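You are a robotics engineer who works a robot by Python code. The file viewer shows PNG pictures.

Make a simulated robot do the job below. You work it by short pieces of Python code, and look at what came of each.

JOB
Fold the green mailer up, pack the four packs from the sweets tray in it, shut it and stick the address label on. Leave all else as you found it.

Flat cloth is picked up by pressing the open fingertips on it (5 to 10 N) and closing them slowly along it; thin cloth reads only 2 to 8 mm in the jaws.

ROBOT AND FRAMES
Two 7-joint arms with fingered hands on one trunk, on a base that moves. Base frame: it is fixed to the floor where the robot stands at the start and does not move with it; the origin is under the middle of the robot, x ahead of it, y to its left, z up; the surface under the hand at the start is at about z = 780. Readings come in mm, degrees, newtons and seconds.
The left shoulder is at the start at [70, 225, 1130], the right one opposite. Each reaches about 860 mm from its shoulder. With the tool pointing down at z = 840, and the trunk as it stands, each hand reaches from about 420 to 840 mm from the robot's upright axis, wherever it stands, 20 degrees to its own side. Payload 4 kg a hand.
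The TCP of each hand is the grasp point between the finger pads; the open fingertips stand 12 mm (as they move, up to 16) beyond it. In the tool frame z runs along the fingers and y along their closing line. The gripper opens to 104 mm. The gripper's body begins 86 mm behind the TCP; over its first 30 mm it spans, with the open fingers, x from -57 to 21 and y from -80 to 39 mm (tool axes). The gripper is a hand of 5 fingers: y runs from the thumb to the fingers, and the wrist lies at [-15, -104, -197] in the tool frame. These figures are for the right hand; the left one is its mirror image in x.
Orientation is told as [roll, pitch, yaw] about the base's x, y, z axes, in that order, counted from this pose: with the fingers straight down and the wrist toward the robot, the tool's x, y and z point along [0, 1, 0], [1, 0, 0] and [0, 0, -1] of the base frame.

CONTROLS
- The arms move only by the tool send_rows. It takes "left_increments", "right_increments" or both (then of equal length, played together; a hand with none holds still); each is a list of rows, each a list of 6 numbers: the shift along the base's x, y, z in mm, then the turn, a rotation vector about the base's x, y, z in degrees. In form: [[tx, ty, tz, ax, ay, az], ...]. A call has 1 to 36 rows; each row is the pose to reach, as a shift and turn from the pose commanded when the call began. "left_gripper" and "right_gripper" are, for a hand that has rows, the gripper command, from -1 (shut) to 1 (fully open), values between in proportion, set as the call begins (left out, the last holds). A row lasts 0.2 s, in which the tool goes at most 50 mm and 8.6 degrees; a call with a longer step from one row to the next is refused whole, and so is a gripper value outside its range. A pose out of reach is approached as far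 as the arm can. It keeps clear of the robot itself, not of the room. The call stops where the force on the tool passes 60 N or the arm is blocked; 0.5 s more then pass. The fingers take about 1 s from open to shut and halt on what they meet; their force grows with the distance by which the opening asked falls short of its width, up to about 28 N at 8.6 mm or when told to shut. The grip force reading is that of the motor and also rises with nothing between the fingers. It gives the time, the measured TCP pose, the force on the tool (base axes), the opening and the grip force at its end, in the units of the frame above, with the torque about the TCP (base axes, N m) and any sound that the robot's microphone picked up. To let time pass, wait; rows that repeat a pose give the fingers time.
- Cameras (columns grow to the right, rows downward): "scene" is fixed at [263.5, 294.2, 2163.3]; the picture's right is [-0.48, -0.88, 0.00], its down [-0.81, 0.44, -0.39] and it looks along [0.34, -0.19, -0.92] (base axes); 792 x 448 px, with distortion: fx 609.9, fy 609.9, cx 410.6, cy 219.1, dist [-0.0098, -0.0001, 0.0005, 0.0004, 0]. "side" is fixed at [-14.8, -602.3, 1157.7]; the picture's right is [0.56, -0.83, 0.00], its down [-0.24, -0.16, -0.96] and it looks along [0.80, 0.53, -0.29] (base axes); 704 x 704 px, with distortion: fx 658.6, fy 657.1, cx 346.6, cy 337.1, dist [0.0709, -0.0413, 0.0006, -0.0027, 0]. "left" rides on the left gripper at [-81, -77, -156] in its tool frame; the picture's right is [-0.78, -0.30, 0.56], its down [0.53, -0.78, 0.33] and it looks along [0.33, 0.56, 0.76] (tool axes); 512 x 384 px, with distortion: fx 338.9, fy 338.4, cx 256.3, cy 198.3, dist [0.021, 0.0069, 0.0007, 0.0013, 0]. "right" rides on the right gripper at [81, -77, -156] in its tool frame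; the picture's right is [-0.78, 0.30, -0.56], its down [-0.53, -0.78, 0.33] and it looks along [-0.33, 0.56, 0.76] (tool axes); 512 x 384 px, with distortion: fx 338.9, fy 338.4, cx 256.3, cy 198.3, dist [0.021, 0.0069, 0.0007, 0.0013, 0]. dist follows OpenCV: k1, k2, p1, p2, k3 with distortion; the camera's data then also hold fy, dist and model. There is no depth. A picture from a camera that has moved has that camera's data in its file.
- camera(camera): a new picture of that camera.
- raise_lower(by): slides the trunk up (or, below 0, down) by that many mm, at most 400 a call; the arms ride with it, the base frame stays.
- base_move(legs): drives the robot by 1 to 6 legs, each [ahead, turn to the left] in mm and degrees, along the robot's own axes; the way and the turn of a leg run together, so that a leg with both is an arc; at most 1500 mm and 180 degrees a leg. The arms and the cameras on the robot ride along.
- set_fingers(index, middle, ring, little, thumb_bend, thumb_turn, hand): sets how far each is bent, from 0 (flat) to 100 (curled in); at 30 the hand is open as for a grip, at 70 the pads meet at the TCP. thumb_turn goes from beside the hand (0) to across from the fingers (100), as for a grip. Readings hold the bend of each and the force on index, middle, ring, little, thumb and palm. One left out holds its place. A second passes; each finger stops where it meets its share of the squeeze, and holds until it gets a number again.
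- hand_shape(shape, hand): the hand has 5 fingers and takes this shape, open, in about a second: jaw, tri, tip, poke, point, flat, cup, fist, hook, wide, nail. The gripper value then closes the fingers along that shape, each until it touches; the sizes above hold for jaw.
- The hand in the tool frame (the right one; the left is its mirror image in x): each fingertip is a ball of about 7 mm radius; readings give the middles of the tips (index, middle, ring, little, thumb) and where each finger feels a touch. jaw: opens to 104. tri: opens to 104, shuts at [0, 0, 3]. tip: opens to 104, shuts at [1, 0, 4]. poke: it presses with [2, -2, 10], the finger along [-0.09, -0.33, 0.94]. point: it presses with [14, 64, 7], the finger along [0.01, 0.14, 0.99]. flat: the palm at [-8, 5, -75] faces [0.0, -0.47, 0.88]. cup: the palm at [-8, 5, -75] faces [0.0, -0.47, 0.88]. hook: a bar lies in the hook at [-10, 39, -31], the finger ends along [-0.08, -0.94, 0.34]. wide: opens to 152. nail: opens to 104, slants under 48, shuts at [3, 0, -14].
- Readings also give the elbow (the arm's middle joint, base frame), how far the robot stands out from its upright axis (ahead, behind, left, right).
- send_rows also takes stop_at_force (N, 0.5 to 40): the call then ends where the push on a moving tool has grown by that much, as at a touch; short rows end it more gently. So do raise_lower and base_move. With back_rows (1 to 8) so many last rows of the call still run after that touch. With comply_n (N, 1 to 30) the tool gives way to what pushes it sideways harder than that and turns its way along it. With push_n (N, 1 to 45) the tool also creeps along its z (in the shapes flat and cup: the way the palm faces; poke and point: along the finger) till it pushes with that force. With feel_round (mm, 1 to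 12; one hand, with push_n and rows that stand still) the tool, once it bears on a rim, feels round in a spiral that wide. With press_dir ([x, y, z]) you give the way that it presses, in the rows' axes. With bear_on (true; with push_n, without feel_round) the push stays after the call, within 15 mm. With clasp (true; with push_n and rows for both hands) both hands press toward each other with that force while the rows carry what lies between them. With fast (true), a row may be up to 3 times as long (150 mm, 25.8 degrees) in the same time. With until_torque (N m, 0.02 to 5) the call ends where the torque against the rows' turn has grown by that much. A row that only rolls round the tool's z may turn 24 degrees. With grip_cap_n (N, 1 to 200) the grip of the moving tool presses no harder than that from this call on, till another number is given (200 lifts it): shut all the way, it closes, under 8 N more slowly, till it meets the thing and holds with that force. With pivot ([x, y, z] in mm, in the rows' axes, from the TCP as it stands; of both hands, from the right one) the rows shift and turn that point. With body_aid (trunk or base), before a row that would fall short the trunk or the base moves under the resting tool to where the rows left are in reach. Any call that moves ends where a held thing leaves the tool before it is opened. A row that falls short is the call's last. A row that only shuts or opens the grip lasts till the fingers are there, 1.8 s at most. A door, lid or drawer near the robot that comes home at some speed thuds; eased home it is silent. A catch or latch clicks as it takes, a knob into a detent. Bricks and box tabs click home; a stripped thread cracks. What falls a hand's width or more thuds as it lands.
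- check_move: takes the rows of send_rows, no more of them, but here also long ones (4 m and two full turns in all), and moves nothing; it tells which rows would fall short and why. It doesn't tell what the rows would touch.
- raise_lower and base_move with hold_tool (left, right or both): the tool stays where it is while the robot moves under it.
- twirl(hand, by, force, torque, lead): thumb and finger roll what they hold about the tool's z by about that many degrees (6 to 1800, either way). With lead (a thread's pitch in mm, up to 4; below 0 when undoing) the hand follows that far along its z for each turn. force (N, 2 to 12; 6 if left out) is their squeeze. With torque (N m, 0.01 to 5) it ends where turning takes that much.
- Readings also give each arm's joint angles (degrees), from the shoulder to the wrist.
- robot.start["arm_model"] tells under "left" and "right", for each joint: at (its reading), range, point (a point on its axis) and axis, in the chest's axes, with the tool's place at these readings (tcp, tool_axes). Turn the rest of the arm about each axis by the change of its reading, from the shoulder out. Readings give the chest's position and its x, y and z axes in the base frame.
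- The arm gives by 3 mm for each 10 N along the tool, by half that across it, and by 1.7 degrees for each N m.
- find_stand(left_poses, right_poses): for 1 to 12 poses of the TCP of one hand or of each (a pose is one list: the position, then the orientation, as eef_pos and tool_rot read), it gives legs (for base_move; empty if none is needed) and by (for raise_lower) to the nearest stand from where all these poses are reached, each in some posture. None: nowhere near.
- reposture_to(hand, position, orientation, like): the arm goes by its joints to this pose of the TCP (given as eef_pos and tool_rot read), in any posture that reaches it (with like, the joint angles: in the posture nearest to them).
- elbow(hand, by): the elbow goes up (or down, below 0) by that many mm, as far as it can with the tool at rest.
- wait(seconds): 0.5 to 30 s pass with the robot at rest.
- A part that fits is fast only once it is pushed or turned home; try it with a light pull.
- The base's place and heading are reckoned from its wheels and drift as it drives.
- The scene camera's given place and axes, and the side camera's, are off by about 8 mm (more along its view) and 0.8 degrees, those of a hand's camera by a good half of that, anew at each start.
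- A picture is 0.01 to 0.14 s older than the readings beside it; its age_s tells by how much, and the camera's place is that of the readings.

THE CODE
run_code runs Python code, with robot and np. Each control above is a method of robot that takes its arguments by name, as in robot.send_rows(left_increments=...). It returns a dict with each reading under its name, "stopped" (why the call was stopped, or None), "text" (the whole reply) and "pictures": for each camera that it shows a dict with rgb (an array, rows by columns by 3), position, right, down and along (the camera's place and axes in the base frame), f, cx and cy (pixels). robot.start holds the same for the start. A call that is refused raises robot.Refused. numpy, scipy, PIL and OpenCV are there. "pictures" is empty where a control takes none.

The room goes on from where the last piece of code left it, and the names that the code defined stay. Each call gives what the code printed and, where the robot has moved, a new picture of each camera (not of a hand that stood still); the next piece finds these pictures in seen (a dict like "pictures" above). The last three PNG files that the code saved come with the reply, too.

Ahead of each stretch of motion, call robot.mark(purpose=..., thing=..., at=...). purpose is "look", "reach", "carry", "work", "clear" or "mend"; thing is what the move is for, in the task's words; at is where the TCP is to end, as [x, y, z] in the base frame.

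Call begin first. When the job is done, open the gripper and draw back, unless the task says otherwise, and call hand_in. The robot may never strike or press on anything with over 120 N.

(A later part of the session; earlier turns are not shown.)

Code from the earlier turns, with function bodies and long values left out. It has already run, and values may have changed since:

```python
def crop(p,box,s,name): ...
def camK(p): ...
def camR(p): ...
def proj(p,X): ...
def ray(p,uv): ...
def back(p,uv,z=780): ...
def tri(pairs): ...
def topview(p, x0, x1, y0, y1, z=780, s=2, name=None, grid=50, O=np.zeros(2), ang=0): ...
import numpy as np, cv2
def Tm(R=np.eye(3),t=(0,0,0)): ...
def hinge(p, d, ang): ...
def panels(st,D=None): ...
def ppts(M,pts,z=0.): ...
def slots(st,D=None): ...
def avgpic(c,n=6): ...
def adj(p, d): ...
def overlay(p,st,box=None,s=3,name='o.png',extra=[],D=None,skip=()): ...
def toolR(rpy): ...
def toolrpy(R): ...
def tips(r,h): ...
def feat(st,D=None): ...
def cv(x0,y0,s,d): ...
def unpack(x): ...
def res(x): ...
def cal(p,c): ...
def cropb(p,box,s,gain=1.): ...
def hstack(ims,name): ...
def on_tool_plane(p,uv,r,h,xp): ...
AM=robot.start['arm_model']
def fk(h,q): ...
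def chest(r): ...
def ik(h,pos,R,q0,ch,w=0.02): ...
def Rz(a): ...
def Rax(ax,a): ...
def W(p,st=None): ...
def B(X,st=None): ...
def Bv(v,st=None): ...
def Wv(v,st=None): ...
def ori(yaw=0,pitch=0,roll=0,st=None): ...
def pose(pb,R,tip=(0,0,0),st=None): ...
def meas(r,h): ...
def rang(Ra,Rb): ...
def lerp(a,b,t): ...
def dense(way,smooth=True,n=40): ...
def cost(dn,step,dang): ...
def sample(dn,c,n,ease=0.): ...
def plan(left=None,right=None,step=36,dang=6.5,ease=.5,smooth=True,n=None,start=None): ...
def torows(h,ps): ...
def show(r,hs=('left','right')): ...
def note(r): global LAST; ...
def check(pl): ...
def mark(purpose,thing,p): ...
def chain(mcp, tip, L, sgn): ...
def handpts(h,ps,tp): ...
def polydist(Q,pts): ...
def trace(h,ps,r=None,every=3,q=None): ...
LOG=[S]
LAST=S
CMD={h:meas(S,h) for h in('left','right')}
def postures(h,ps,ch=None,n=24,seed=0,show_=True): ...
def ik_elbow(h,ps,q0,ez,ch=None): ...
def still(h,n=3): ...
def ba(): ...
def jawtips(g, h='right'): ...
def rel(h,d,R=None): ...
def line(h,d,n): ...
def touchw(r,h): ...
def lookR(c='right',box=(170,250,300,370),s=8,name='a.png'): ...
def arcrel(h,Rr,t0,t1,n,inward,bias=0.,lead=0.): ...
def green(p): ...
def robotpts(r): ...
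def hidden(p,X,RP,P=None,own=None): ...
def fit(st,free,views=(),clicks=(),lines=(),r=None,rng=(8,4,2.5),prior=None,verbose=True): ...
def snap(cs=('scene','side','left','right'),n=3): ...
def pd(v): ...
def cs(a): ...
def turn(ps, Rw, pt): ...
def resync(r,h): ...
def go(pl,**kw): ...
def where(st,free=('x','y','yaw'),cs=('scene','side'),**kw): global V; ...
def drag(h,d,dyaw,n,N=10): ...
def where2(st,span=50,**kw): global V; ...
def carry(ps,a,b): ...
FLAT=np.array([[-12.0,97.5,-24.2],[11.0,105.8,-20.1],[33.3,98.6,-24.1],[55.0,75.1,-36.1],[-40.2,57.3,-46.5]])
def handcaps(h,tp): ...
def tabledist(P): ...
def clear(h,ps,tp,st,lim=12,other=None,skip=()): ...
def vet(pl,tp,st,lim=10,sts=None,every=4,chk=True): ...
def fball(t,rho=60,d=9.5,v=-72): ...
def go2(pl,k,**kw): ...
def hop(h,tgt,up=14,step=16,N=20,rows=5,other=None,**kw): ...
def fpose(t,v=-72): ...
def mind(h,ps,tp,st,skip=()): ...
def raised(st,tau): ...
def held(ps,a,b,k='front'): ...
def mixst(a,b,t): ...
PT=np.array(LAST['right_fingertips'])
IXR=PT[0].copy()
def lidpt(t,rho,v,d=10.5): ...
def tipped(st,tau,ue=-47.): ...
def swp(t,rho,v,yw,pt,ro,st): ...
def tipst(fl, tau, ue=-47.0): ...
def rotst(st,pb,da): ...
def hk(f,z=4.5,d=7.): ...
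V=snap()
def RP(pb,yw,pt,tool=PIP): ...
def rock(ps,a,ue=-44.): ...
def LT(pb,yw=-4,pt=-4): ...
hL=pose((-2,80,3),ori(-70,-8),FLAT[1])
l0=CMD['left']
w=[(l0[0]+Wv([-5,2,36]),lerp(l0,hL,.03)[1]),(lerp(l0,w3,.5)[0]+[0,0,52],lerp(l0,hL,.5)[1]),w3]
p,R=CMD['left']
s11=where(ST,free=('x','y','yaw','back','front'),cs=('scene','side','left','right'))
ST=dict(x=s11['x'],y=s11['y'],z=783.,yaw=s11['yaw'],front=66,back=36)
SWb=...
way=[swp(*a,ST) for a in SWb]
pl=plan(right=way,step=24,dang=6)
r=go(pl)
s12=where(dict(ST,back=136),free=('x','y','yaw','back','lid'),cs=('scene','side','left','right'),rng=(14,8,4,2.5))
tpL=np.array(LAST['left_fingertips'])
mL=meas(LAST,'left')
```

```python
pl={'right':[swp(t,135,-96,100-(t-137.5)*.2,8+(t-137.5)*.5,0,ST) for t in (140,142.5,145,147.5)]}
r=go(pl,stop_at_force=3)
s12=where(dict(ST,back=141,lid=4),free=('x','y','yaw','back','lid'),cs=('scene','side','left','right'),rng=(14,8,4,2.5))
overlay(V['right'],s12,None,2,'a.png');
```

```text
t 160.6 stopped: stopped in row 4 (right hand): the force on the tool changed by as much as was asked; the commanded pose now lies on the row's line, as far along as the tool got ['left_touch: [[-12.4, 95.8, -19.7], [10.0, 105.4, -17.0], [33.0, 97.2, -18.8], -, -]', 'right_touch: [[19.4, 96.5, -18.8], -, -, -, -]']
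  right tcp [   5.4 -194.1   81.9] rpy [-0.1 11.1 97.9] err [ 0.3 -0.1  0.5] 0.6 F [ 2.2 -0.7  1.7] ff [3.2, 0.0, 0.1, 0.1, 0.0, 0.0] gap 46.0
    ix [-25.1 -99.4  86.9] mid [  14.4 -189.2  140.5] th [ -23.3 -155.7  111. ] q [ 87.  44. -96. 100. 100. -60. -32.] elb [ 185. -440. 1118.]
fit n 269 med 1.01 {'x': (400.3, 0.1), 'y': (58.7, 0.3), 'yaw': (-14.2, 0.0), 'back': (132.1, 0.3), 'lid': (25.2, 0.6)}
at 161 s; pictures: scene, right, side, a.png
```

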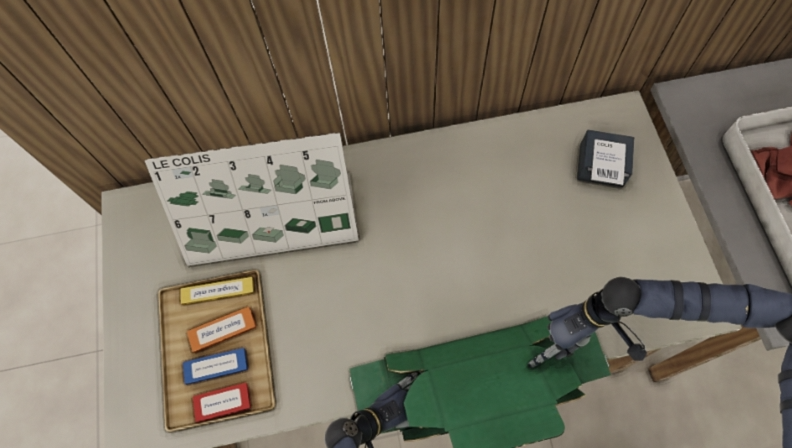

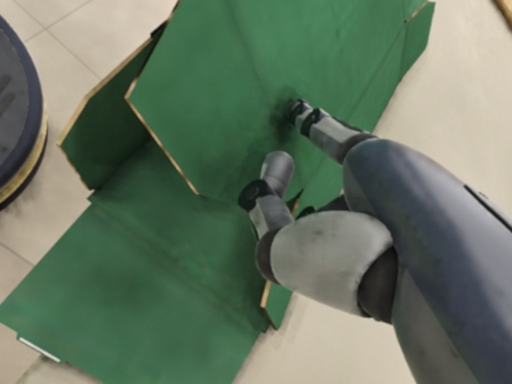

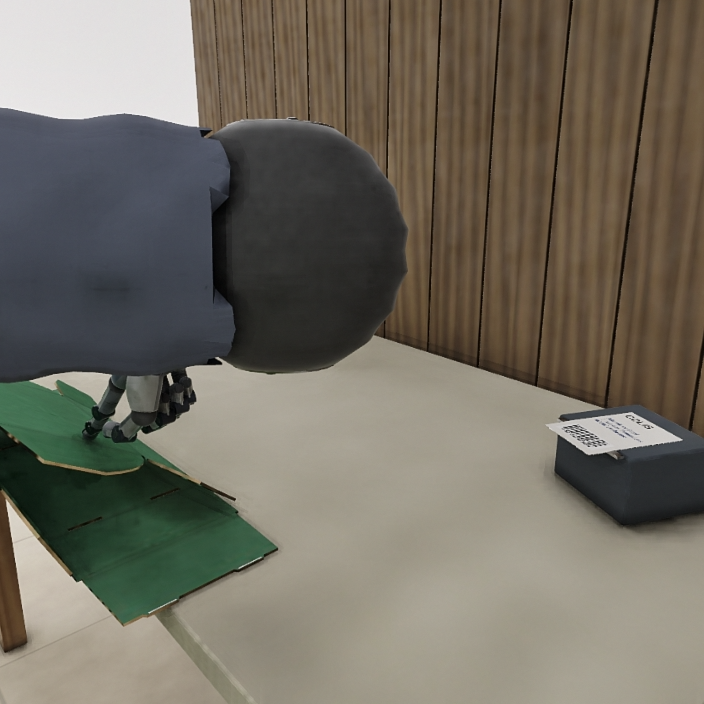

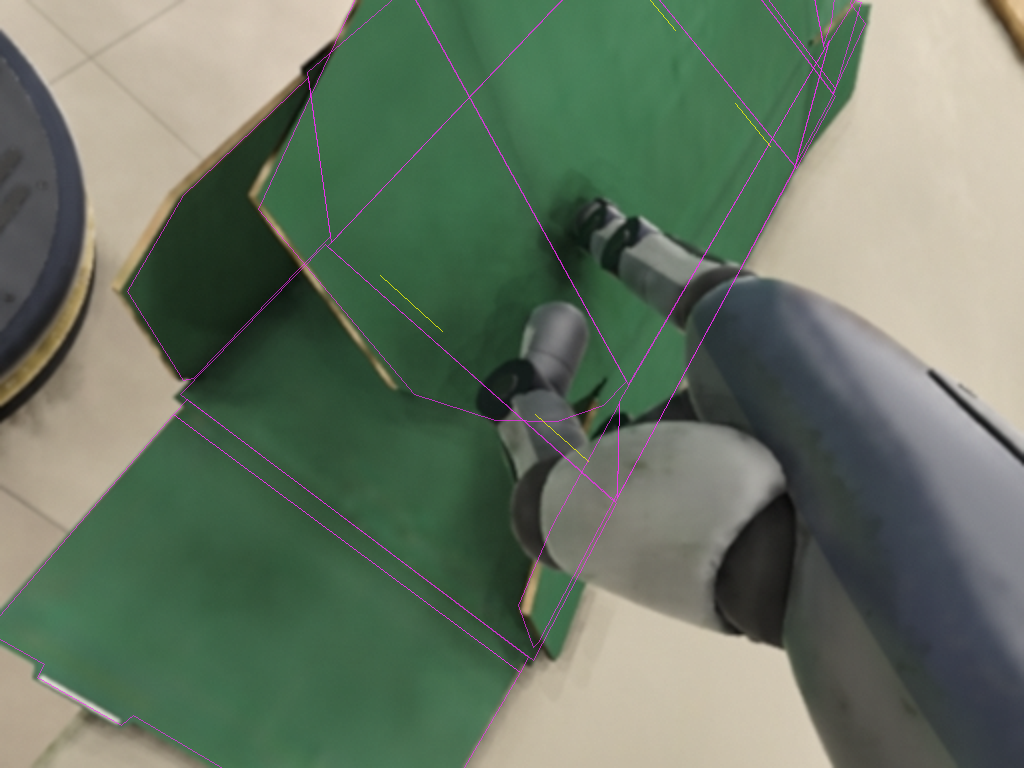

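```python
for t in (1.0,6,1.0):
    r=robot.wait(seconds=t);note(r)
    print(r['clock'],r['right_contact_force'],r['right_finger forces'],r['right_torque'],[l for l in r['text'].split('\n') if 'mean' in l or 'sound' in l or 'heard' in l])
```

```text
161.6 [1.8, -0.1, 0.8] [2.6, 0.0, 0.1, 0.0, 0.0, 0.1] [0.15, 0.03, -0.26] ['left_mean force: [-1.24, 1.42, 23.31]', 'right_mean force: [1.28, -0.48, 1.51]']
167.8 [0.5, -1.0, 0.7] [1.6, 0.0, 0.0, 0.0, 0.0, 0.0] [0.14, 0.03, -0.12] ['left_mean force: [-1.34, -0.01, 25.13]', 'right_mean force: [1.4, -0.2, 1.97]']
168.9 [2.4, -1.9, 2.5] [2.7, 0.0, 0.0, 0.1, 0.0, 0.1] [0.18, 0.0, -0.24] ['left_mean force: [-1.41, -0.37, 25.28]', 'right_mean force: [1.03, 0.16, 2.44]']
at 169 s; pictures: scene, left, side
```

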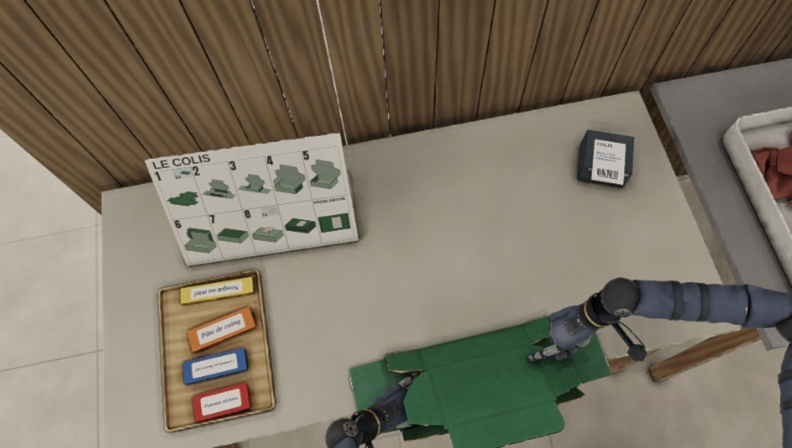

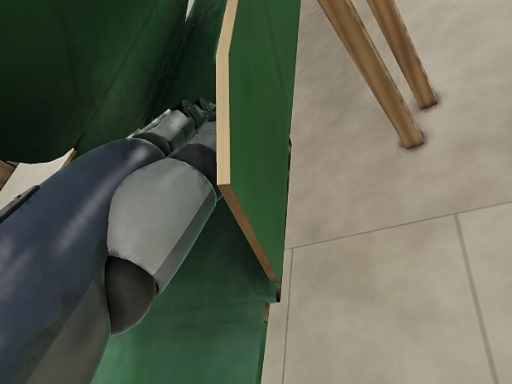

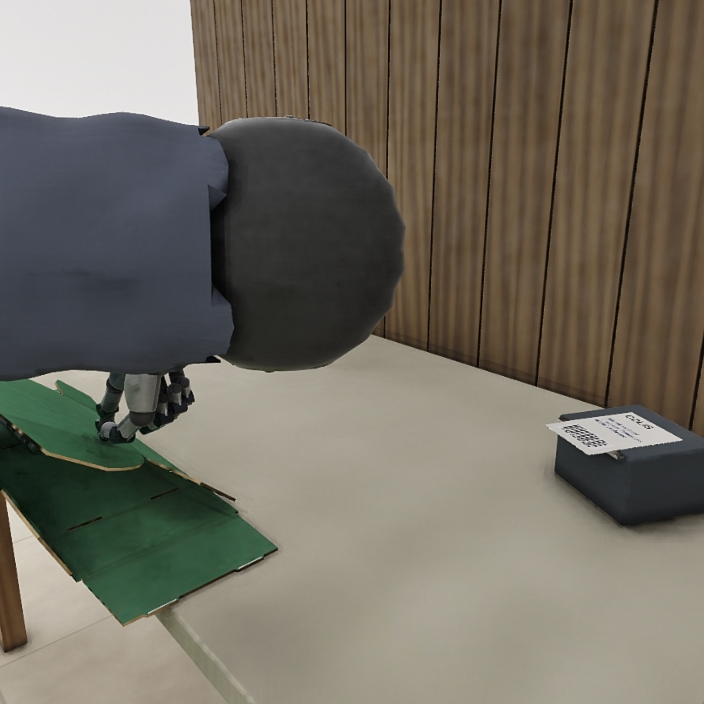

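```python
def earpt(th,phi,rho=42,e=58,d=9.8,su=1,sv=-1):
    c,s=cs(th);a=np.array([su*c,0,s]);n=np.array([-su*s,0,c]);o=np.array([0,sv,0.]);cp,sp=cs(phi)
    return np.array([su*81.4,sv*122.6,0])+rho*a+e*(cp*o+sp*n)+d*(sp*o-cp*n)
way=[swp(*a,ST) for a in [(135,134,-96,100,7,0),(120,132,-96,105,-3,0),(105,128,-96,106,-12,0),(90,122,-97,103,-17,0),(75,118,-99,96,-21,0),(60,116,-106,88,-21,0),(46,108,-140,84,-16,0)]]
eS=pose(earpt(58,-14,40,60),ori(84,-12),IXR)
print(earpt(58,-14,40,60))
pl=plan(right=way+[eS],step=26,dang=6)
for b in (52,58,65):
    print(b,[clear('right',p,PT,dict(ST,back=b,lid=8),lim=8) for p in pl['right'][-6:]])
trace('right',pl['right'],every=5);print(len(pl['right']))
```

```text
[ 122.97 -178.45   21.19]
52 [['ix-lid:7', 'ixM-wR:-9'], ['ixP-wR:1'], [], ['ixM-eBR:8'], ['ixM-eBR:-1'], ['ixM-eBR:-5', 'midP-table:5']]
58 [['ixP-wR:-2'], [], [], [], ['ixM-eBR:5'], ['ixM-eBR:-0', 'midP-table:5']]
65 [[], [], [], [], [], ['ixP-eBR:5', 'midP-table:5']]
right 0 [ 86.  44. -94.  97. 104. -60. -38.] 0.0 0.0 elb [ 178. -441. 1115.] wr [ 379. -208. 1080.]
right 5 [ 73.  37. -79.  63. 128. -67. -78.] 0.0 0.0 elb [ 194. -406. 1056.] wr [ 480. -291. 1023.]
right 10 [ 66.  40. -77.  57. 129. -54. -77.] 0.0 0.0 elb [ 173. -422. 1030.] wr [ 469. -355.  961.]
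right 14 [ 62.  48. -80.  67. 126. -49. -76.] 0.0 0.0 elb [ 138. -456. 1024.] wr [ 422. -373.  929.]
15
at 169 s; pictures: none, as the robot has not moved
```

```python
eS=pose((137,-180,24),ori(86,-10),IXR)
print([clear('right',eS,PT,dict(ST,back=b,lid=8),lim=12) for b in (52,58)])
pl=plan(right=way+[eS],step=24,dang=6)
mark('reach','mailer right back ear',eS[0])
r=go(pl)
s13=where(dict(ST,back=58,lid=9),free=('x','y','yaw','back','lid','front','eBR','eBL','wR'),cs=('scene','side','left','right'),rng=(20,14,8,4,2.5))
overlay(V['scene'],s13,(200,100,700,448),2,'a.png');overlay(V['right'],s13,None,1.5,'b.png');
```

```text
[['ixM-eBR:6', 'midP-table:10'], ['ixM-eBR:11', 'midP-table:10']]
t 172.4 stopped: None ['left_touch: [[-11.9, 95.3, -19.8], [9.8, 105.9, -16.1], [31.6, 97.2, -19.6], -, -]']
  right tcp [ 143.2 -272.5  -18.3] rpy [-0.1 -9.4 86.5] err [0.7 0.  0.5] 0.7 F [-0.2  0.6  0.2] ff [0.0, 0.0, 0.0, 0.0, 0.0, 0.2] gap 47.6
    ix [ 136.5 -180.6   22.7] mid [ 151.7 -290.2   37.9] th [ 121.8 -242.    23.7] q [ 64.  44. -80.  61. 125. -54. -77.] elb [ 161. -442. 1031.]
fit n 182 med 0.29 {'x': (401.1, 0.1), 'y': (58.9, 0.3), 'yaw': (-14.1, 0.0), 'back': (74.8, 0.4), 'lid': (-17.2, 0.6), 'front': (65.7, 0.2), 'eBR': (-1.6, 0.3), 'eBL': (0.5, 1.1), 'wR': (39.5, 0.8)}
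at 172 s; pictures: scene, right, left, side, a.png, b.png
```

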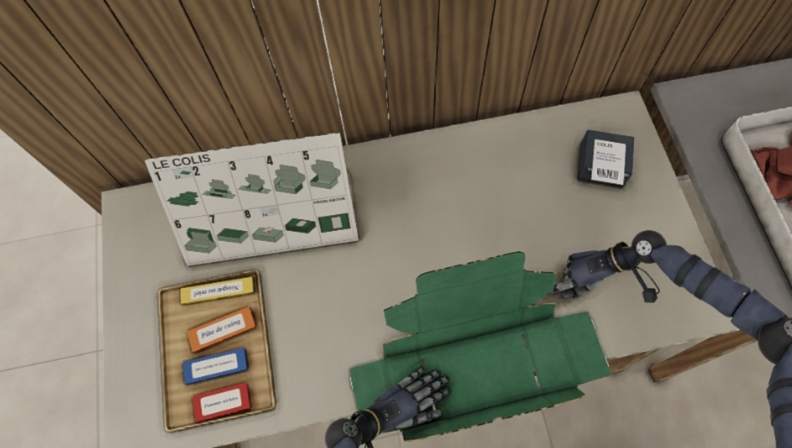

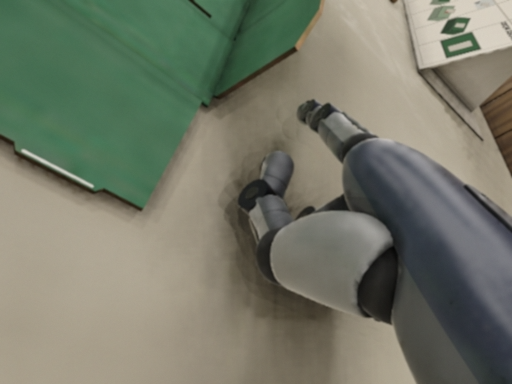

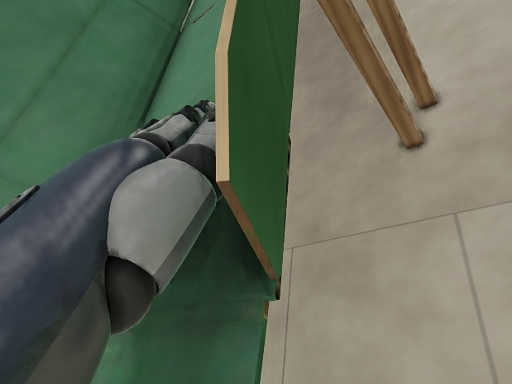

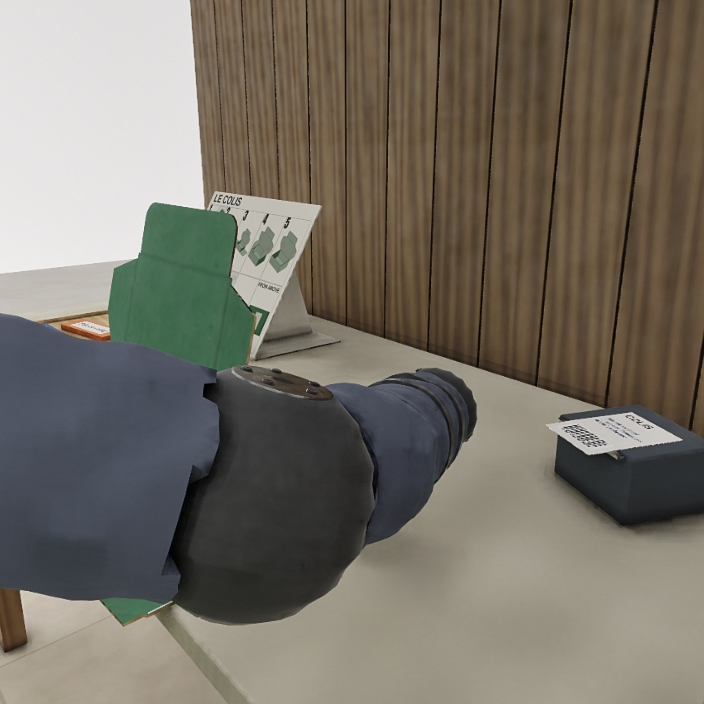

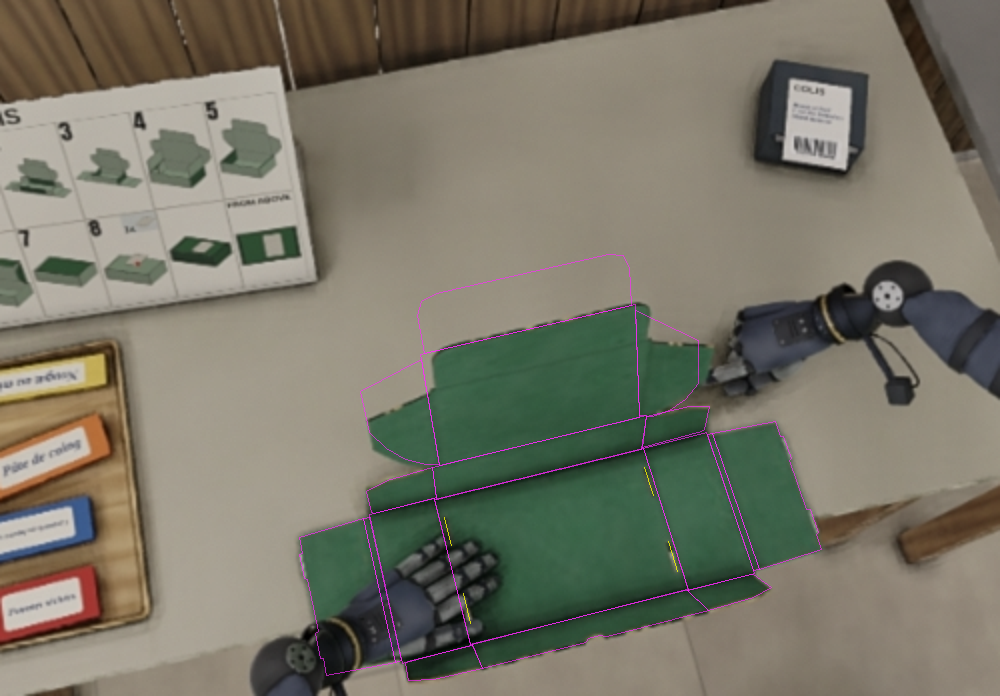

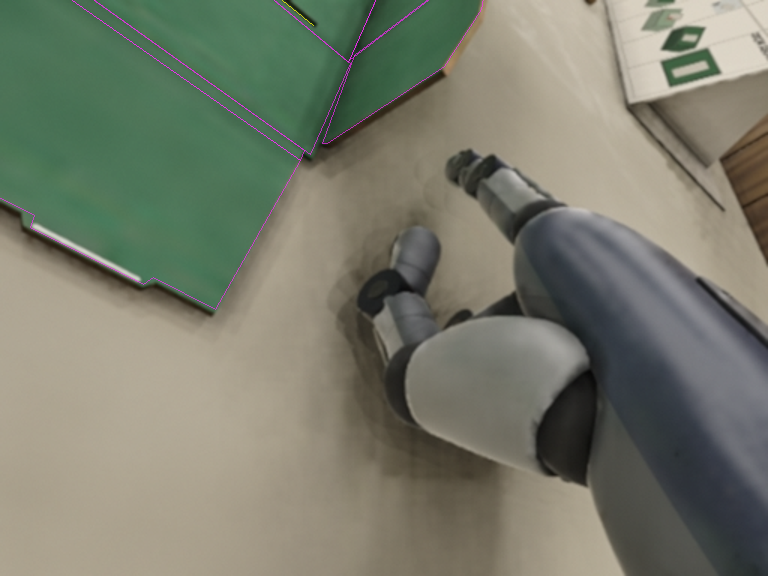

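```python
s13=fit(dict(ST,back=74,lid=4),['x','y','yaw','back','lid','front','eBR','eBL','wR','wL','tuck'],[V[c] for c in V],rng=(14,8,4,2.5))
overlay(V['scene'],s13,(200,100,700,448),2,'a.png');overlay(V['side'],s13,(0,150,400,650),2,'b.png');
```

```text
fit n 257 med 0.39 {'x': (401.0, 0.1), 'y': (58.9, 0.2), 'yaw': (-14.1, 0.0), 'back': (74.7, 0.4), 'lid': (0.0, 0.6), 'front': (65.7, 0.2), 'eBR': (-1.6, 0.3), 'eBL': (0.6, 1.1), 'wR': (9.4, 0.8), 'wL': (0.4, 0.7), 'tuck': (3.4, 0.7)}
at 172 s; pictures: a.png, b.png
```

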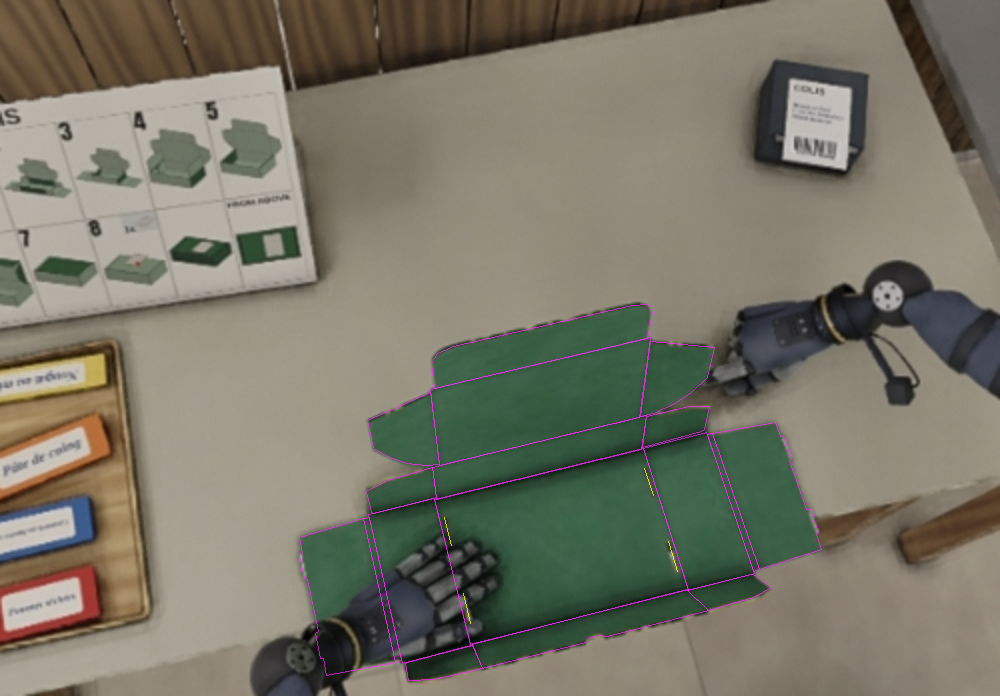

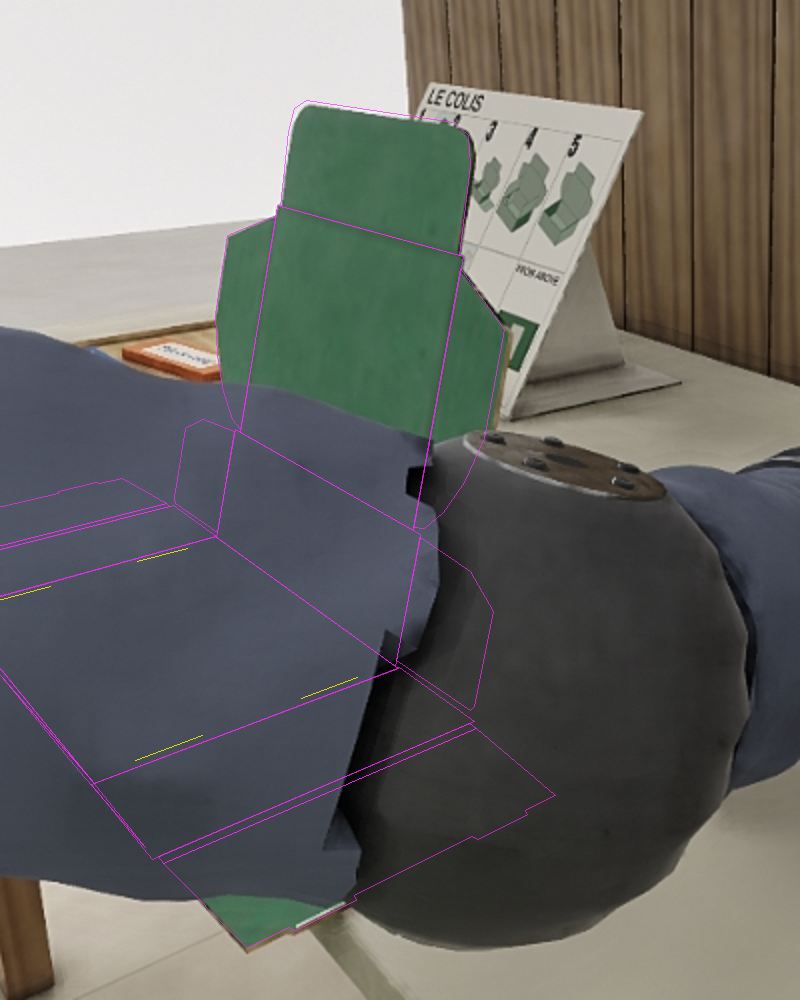

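```python
ST=dict(x=s13['x'],y=s13['y'],z=783.,yaw=s13['yaw'],front=66,back=75)
EB=[(78,-8,87),(82,8,90),(82,30,92),(80,55,92),(77,80,90),(74,100,88),(73,113,86)]
wayB=[pose(earpt(t,f,40,57),ori(y,-9),IXR) for t,f,y in EB]
for (t,f,y),ps in zip(EB,wayB): print(f,earpt(t,f,40,57).round(),clear('right',ps,PT,dict(ST,back=t,eBR=max(f,0)),lim=14))
outB=[pose(earpt(74,90,40,57),ori(86,-9),IXR),pose(earpt(75,62,40,62,14),ori(85,-9),IXR),pose((-10,-205,45),ori(80,-9),IXR),pose((-85,-220,40),ori(74,-9),IXR),pose((-128,-204,33),ori(70,-9),IXR),pose((-130,-183,32),ori(70,-9),IXR)]
pl=plan(right=outB,step=30,start=dict(right=wayB[-1])) if False else None
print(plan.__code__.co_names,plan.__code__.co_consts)
for ps in outB: print(clear('right',ps,PT,dict(ST,eBR=58),lim=14))
```

```text
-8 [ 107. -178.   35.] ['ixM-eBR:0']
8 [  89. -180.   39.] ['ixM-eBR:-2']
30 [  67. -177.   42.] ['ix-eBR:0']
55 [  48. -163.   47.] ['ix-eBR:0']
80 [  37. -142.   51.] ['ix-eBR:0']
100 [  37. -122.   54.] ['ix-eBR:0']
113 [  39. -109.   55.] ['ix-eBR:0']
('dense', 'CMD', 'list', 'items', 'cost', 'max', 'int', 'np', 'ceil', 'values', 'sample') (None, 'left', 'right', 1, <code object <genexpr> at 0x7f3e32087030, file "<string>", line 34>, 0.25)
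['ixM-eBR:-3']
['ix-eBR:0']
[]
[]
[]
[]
at 172 s; pictures: none, as the robot has not moved
```

```python
def seg(h,a,way,**kw):
    c=CMD[h];CMD[h]=a
    try: return plan(**{h:way},**kw)[h]
    finally: CMD[h]=c
def segs(h,parts):
    out=[];a=CMD[h]
    for way,kw in parts:
        out+=seg(h,a,way,**kw);a=out[-1]
    return out
rows=segs('right',[(wayB,dict(step=22)),(outB,dict(step=32))]);print(len(rows))
mark('work','mailer right back ear (fold in)',wayB[-1][0])
n1=len(seg('right',CMD['right'],wayB,step=22))
r=go({'right':rows[:n1]})
s_=where(dict(ST,eBR=110),free=('back','eBR'),cs=('scene','side','left','right'),rng=(14,8,4,2.5))
mark('reach','mailer right front ear',outB[-1][0])
r=go({'right':rows[n1:]})
s14=where(dict(ST,eBR=58),free=('x','y','yaw','back','front','eBR','eFR'),cs=('scene','side','left','right'),rng=(20,14,8,4,2.5))
overlay(V['scene'],s14,(330,200,660,448),3,'a.png');overlay(V['right'],s14,None,1.5,'b.png');
```

```text
19
t 174.5 stopped: None ['left_touch: [[-12.2, 96.6, -21.4], [11.1, 107.1, -17.6], [33.1, 96.6, -20.1], -, -]', 'right_touch: [[2.6, 105.9, -26.4], -, -, -, -]']
  right tcp [  44.5 -203.1   13.8] rpy [-0.2 -8.5 86.4] err [-0.1 -0.4  0.3] 0.7 F [-0.4 -0.5 -0.8] ff [0.7, 0.0, 0.1, 0.0, 0.0, 0.0] gap 49.8
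    ix [  44.  -110.4   53.7] mid [  53.  -219.9   70.3] th [  23.2 -171.9   55.3] q [ 70.  51. -90.  93. 109. -39. -48.] elb [ 140. -470. 1056.]
fit n 214 med 0.36 {'back': (73.7, 0.1), 'eBR': (289.8, 362.3)}
t 177.3 stopped: None ['left_touch: [[-12.0, 93.9, -18.3], [10.3, 106.0, -16.5], [31.9, 96.2, -17.5], -, -]']
  right tcp [-149.7 -275.7   -9.2] rpy [-0.3 -8.3 70.3] err [ 0.8 -1.5  0. ] 0.8 F [-1.  -0.7  0.1] ff [0.0, 0.0, 0.0, 0.0, 0.0, 0.0] gap 47.4
    ix [-130.7 -185.8   29.5] mid [-146.3 -293.9   47.3] th [-161.6 -239.6   32.1] q [ 51.  77. -93. 136.  35. -26.  23.] elb [   2. -542. 1075.]
  resynced right
fit n 299 med 0.73 {'x': (399.6, 0.2), 'y': (58.9, 0.3), 'yaw': (-14.4, 0.1), 'back': (71.1, 0.1), 'front': (67.0, 0.3), 'eBR': (54.1, 0.3), 'eFR': (-0.1, 0.8)}
at 177 s; pictures: scene, right, side, a.png, b.png
```

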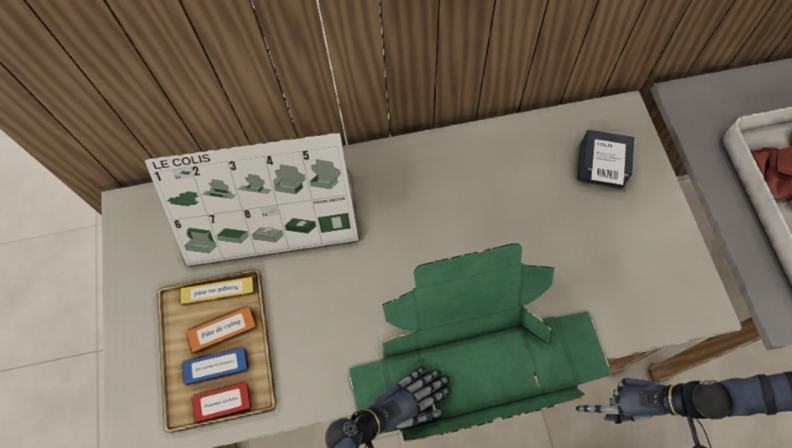

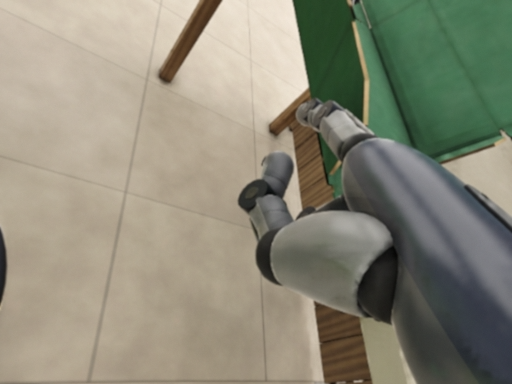

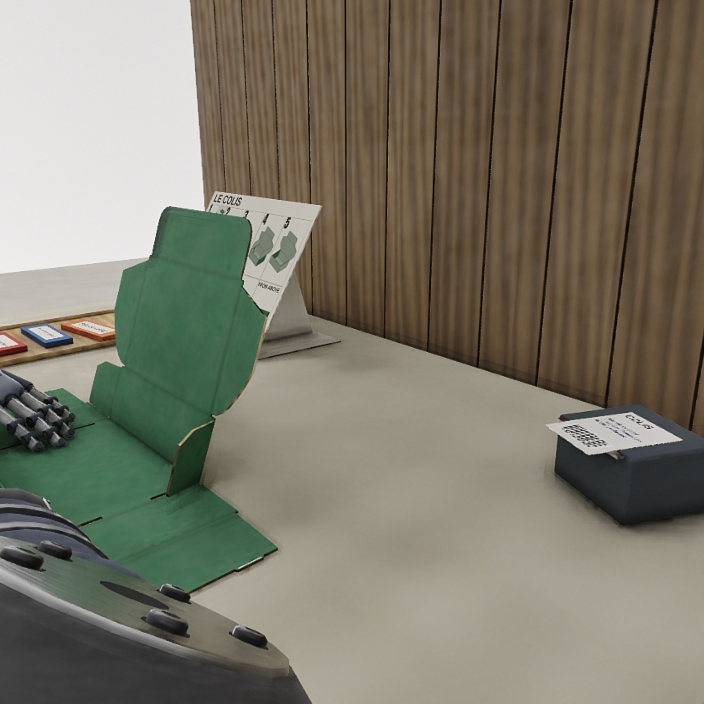

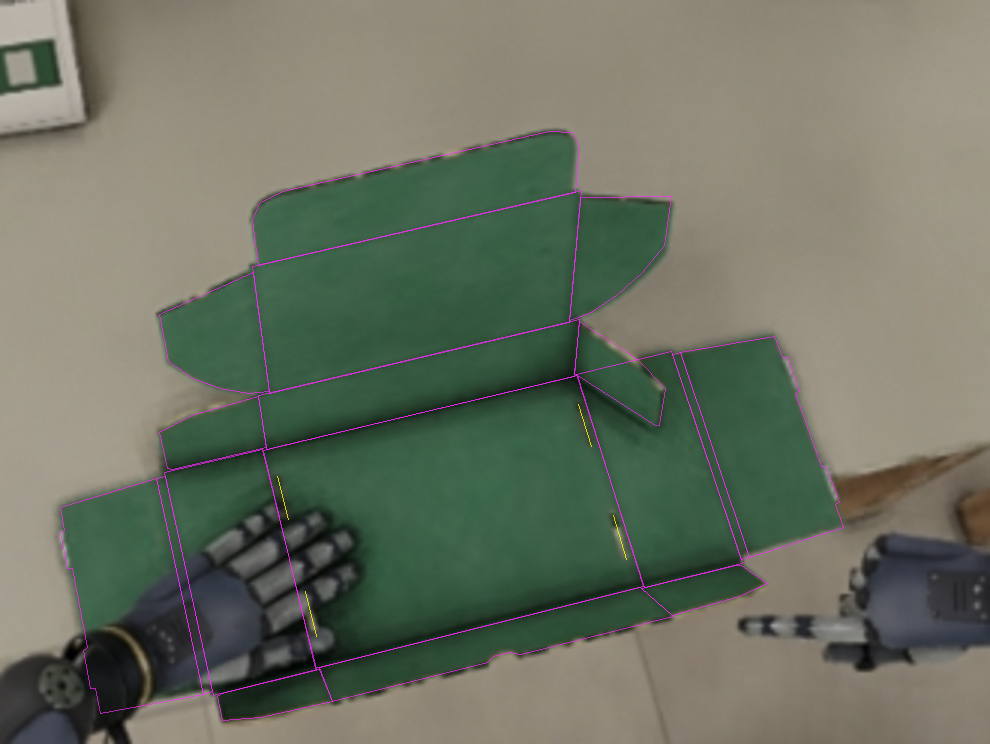

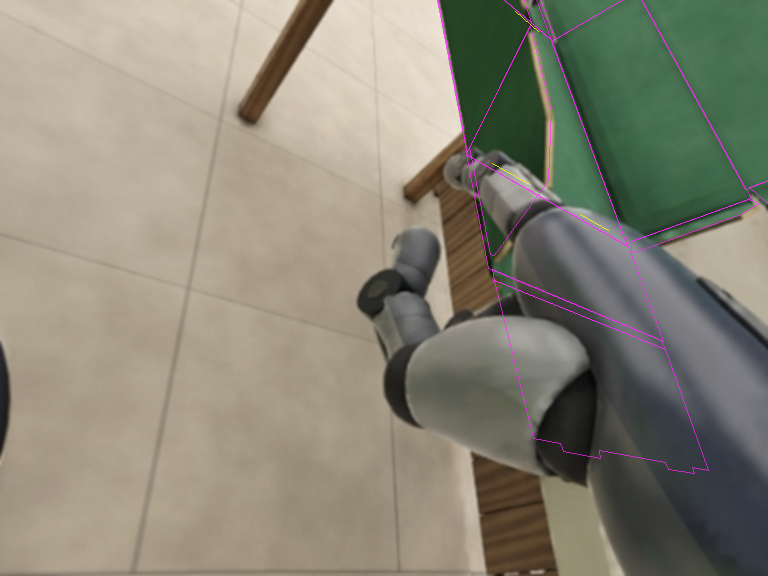

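```python
ST=dict(x=s14['x'],y=s14['y'],z=783.,yaw=s14['yaw'],front=67,back=71,eBR=54)
SC=np.array([-14.8,-602.3,1157.7])
def armchk(h,rows,q=None,every=3):
    q=np.array(LAST[h+'_joint angles']) if q is None else q;ch=chest(LAST);lo,hi=np.array(AM[h]['range']).T;dm=1e9
    for i,ps in enumerate(rows):
        q,e,ea,pts=ik(h,ps[0],ps[1],q,ch);d=np.linalg.norm(pts[3]-SC);dm=min(dm,d)
        if i%every==0 or i==len(rows)-1 or e>1: print(h[0],i,q.round(),'e',round(e,1),round(ea,1),'elb',pts[3].round(),'cam',round(d),'lim',round(np.minimum(q-lo,hi-q).min()))
    return q
EF=[(70,-8,68),(77,8,66),(78,30,66),(75,55,68),(71,80,70),(67,100,72),(66,113,74)]
wayF=[pose(earpt(t,f,40,57,su=-1),ori(y,-9),IXR) for t,f,y in EF]
for (t,f,y),ps in zip(EF,wayF): print(f,earpt(t,f,40,57,su=-1).round(),clear('right',ps,PT,dict(ST,front=t,eFR=max(f,0)),lim=14))
q=armchk('right',seg('right',CMD['right'],wayF,step=22))
# candidates for the finger under the flap's overhang
for yw,pt,ro in [(0,-50,0),(20,-45,0),(40,-40,0),(55,-35,0),(70,-30,0),(30,-55,0)]:
    ps=pose((-54,-255,-16),ori(yw,pt,ro),IXR)
    print((yw,pt,ro),clear('right',ps,PT,dict(ST,eFR=54),lim=14));armchk('right',[lerp(wayF[0],ps,t) for t in (.3,.6,1)],every=9)
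```

```text
-8 [-112. -178.   32.] ['ixM-eFR:7']
8 [ -92. -180.   39.] ['ix-eFR:0']
30 [ -70. -177.   43.] ['ix-eFR:0']
55 [ -52. -163.   49.] ['ix-eFR:0']
80 [ -43. -142.   56.] ['ix-eFR:0']
100 [ -44. -122.   59.] ['ix-eFR:0']
113 [ -46. -109.   59.] ['ix-eFR:0']
r 0 [ 50.  76. -92. 136.  33. -26.  26.] e 0.0 0.0 elb [   2. -541. 1069.] cam 109 lim 8
r 3 [ 59.  73. -92. 129.  49. -27.  17.] e 0.0 0.0 elb [  26. -535. 1072.] cam 117 lim 15
r 6 [ 65.  64. -92. 123.  59. -30.  10.] e 0.0 0.0 elb [  76. -512. 1062.] cam 160 lim 21
r 7 [ 66.  61. -93. 122.  61. -31.   8.] e 0.0 0.0 elb [  87. -505. 1060.] cam 171 lim 22
(0, -50, 0) ['ixM-iR:3', 'ix-table:10']
r 0 [ 22.  71. -80. 135. -30. -39.  78.] e 0.0 0.0 elb [ -22. -531. 1017.] cam 158 lim 9
r 2 [  3.  36. -77. 103. -76. -88. 112.] e 0.0 0.0 elb [ -54. -405.  855.] cam 363 lim 27
(20, -45, 0) ['ixM-iR:1', 'ix-table:10']
r 0 [ 20.  74. -74. 133. -23. -28.  73.] e 0.0 0.0 elb [ -30. -537. 1032.] cam 143 lim 11
r 2 [ -0.  52. -72. 110. -79. -65. 119.] e 0.0 0.0 elb [ -67. -473.  913.] cam 282 lim 34
(40, -40, 0) ['ixM-iR:-2', 'ix-table:10']
r 0 [ 19.  76. -69. 131.  -8. -19.  59.] e 0.0 0.0 elb [ -34. -541. 1042.] cam 133 lim 13
r 2 [-35.  31.  -7. 111. -31.  10.  50.] e 0.0 0.0 elb [-219. -393.  887.] cam 398 lim 31
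(55, -35, 0) ['ixP-iR:-7', 'palm-table:8']
r 0 [ 28.  78. -76. 129.   9. -14.  44.] e 0.0 0.0 elb [ -26. -543. 1054.] cam 120 lim 15
r 2 [-24.  57. -23. 108.   0.  13.  35.] e 0.0 0.0 elb [-130. -497.  953.] cam 258 lim 36
(70, -30, 0) ['ixM-iR:-9', 'litP-table:-19']
r 0 [ 45.  78. -91. 127.  30. -10.  24.] e 0.0 0.0 elb [ -10. -544. 1070.] cam 106 lim 17
r 2 [ 37.  74. -92. 102.  28.  25.  21.] e 0.0 0.0 elb [  -5. -536. 1043.] cam 133 lim 42
(30, -55, 0) ['ixM-iR:5', 'ix-table:10']
r 0 [ -2.  71. -50. 130. -18. -19.  61.] e 0.0 0.0 elb [ -63. -533. 1012.] cam 169 lim 14
r 2 [  -8.   49.  -59.   98. -106.  -54.  140.] e 0.0 0.0 elb [ -92. -462.  902.] cam 302 lim 32
at 177 s; pictures: none, as the robot has not moved
```

```python
outF=[pose(earpt(67,90,40,57,su=-1),ori(72,-9),IXR),pose(earpt(67,62,40,62,14,su=-1),ori(70,-9),IXR),pose((-62,-205,50),ori(66,-10),IXR)]
rows=segs('right',[(wayF,dict(step=22)),(outF,dict(step=28))]);print(len(rows))
mark('work','mailer right front ear (fold in)',wayF[-1][0])
r=go({'right':rows})
s15=where(dict(ST,eFR=54),free=('x','y','yaw','back','front','eBR','eFR'),cs=('scene','side','left','right'),rng=(20,14,8,4,2.5))
overlay(V['scene'],s15,(330,200,660,448),3,'a.png');overlay(V['right'],s15,None,1.5,'b.png');
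```

```text
12
t 180.2 stopped: None ['left_touch: [[-12.2, 94.6, -19.4], [10.8, 105.5, -16.9], [32.6, 95.8, -18.5], -, -]']
  right tcp [ -88.2 -293.6    7.5] rpy [ -0.1 -10.1  66.3] err [0.3 0.3 0.3] 0.3 F [0.1 0.  0.5] ff [0.0, 0.0, 0.0, 0.0, 0.0, 0.1] gap 49.4
    ix [ -61.2 -205.8   50.6] mid [ -86.6 -313.7   63.5] th [ -97.9 -258.1   49.8] q [ 60.  80. -95. 130.  53. -21.  12.] elb [  -3. -546. 1093.]
fit n 246 med 0.52 {'x': (399.6, 0.2), 'y': (58.8, 0.2), 'yaw': (-14.2, 0.1), 'back': (71.2, 0.1), 'front': (65.4, 0.3), 'eBR': (60.5, 1.9), 'eFR': (58.0, 2.2)}
at 180 s; pictures: scene, right, left, side, a.png, b.png
```

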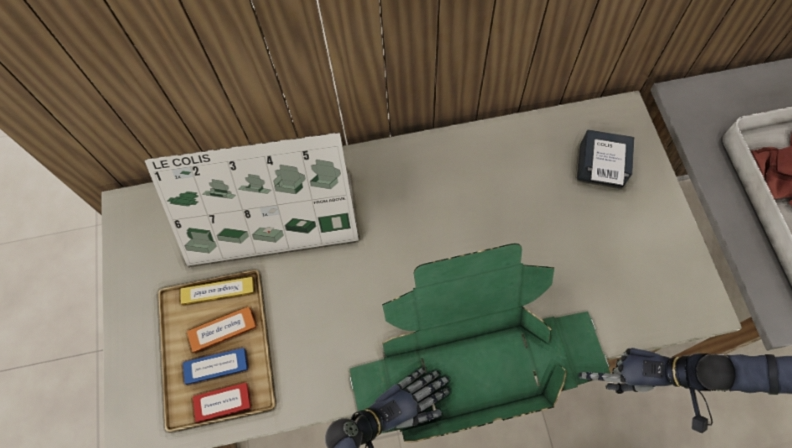

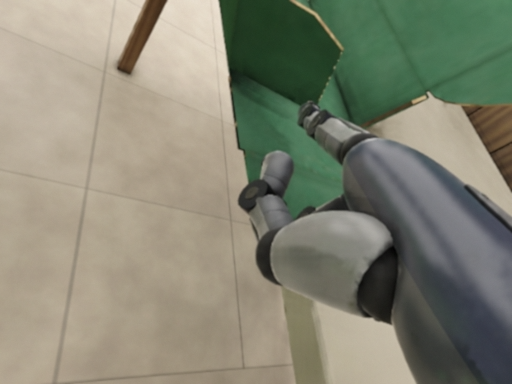

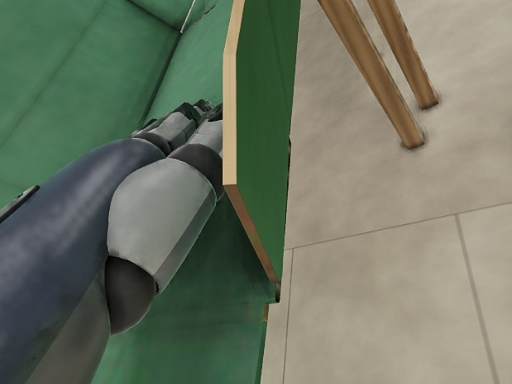

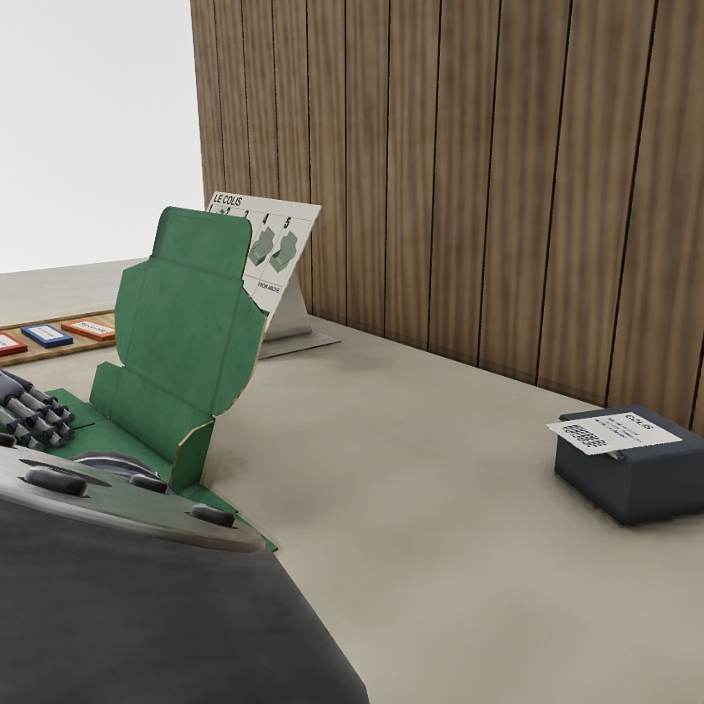

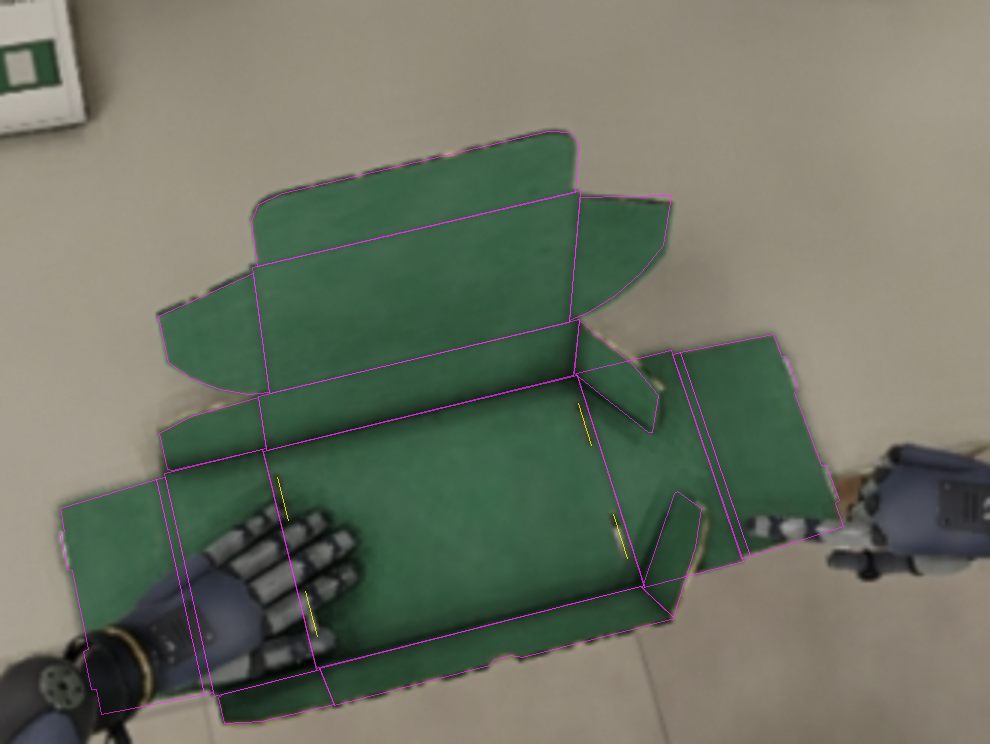

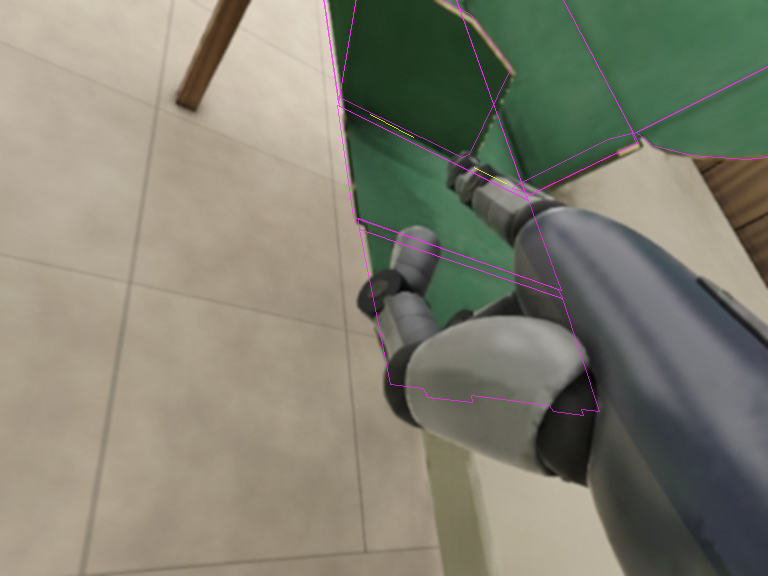

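```python
ST=dict(x=s15['x'],y=s15['y'],z=783.,yaw=s15['yaw'],front=66,back=71,eBR=55,eFR=55)
cropb(V['right'],(260,270,380,384),7,1.2).save('a.png')
for uv in [(462/1.5,440/1.5),(481/1.5,570/1.5)]: print(B(back(V['right'],uv,780.5)))
WID=np.array([[-6,83,-11],[11,84,-9],[28,83,-13],[47,70,-28],[0,-83,-10.]])
land=pose((4,50,8),ori(0,30),WID[1])
print(clear('left',land,WID,ST,lim=25),B(land[0]+land[1]@WID[4]))
l0=meas(LAST,'left');ab=(land[0]+[0,0,80],land[1])
w=[(l0[0]+[0,0,55],l0[1]),(lerp(l0,ab,.5)[0]+[0,0,55],lerp(l0,ab,.45)[1]),ab]
rows=seg('left',l0,w,dang=7.5)
print(len(rows),[clear('left',p,FLAT,ST,lim=14) for p in rows])
q=armchk('left',rows+[land])
```

```text
[ -38.64 -304.16   -2.5 ]
[ -43.67 -352.07   -2.5 ]
['mid-base:1', 'mid-table:4'] [-140.13   39.     92.37]
14 [[], [], [], [], [], [], [], [], [], [], [], [], [], []]
l 0 [ 71.  52. -96.  73. 141. -53. -93.] e 0.0 0.0 elb [ 133.  473. 1058.] cam 1090 lim 23
l 3 [  83.   57. -102.   87.  132.  -48.  -68.] e 0.0 0.0 elb [ 123.  490. 1106.] cam 1102 lim 32
l 6 [ 103.   53. -116.  103.  107.  -42.  -12.] e 0.0 0.0 elb [ 139.  476. 1171.] cam 1089 lim 31
l 9 [ 112.   41. -122.  106.   98.  -50.   27.] e 0.0 0.0 elb [ 171.  430. 1221.] cam 1050 lim 25
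l 12 [ 115.   31. -124.  103.  102.  -60.   47.] e 0.0 0.0 elb [ 195.  382. 1245.] cam 1010 lim 23
l 14 [ 107.   27. -128.  100.   95.  -54.   55.] e 0.0 0.0 elb [ 219.  359. 1209.] cam 991 lim 19
at 180 s; pictures: a.png
```

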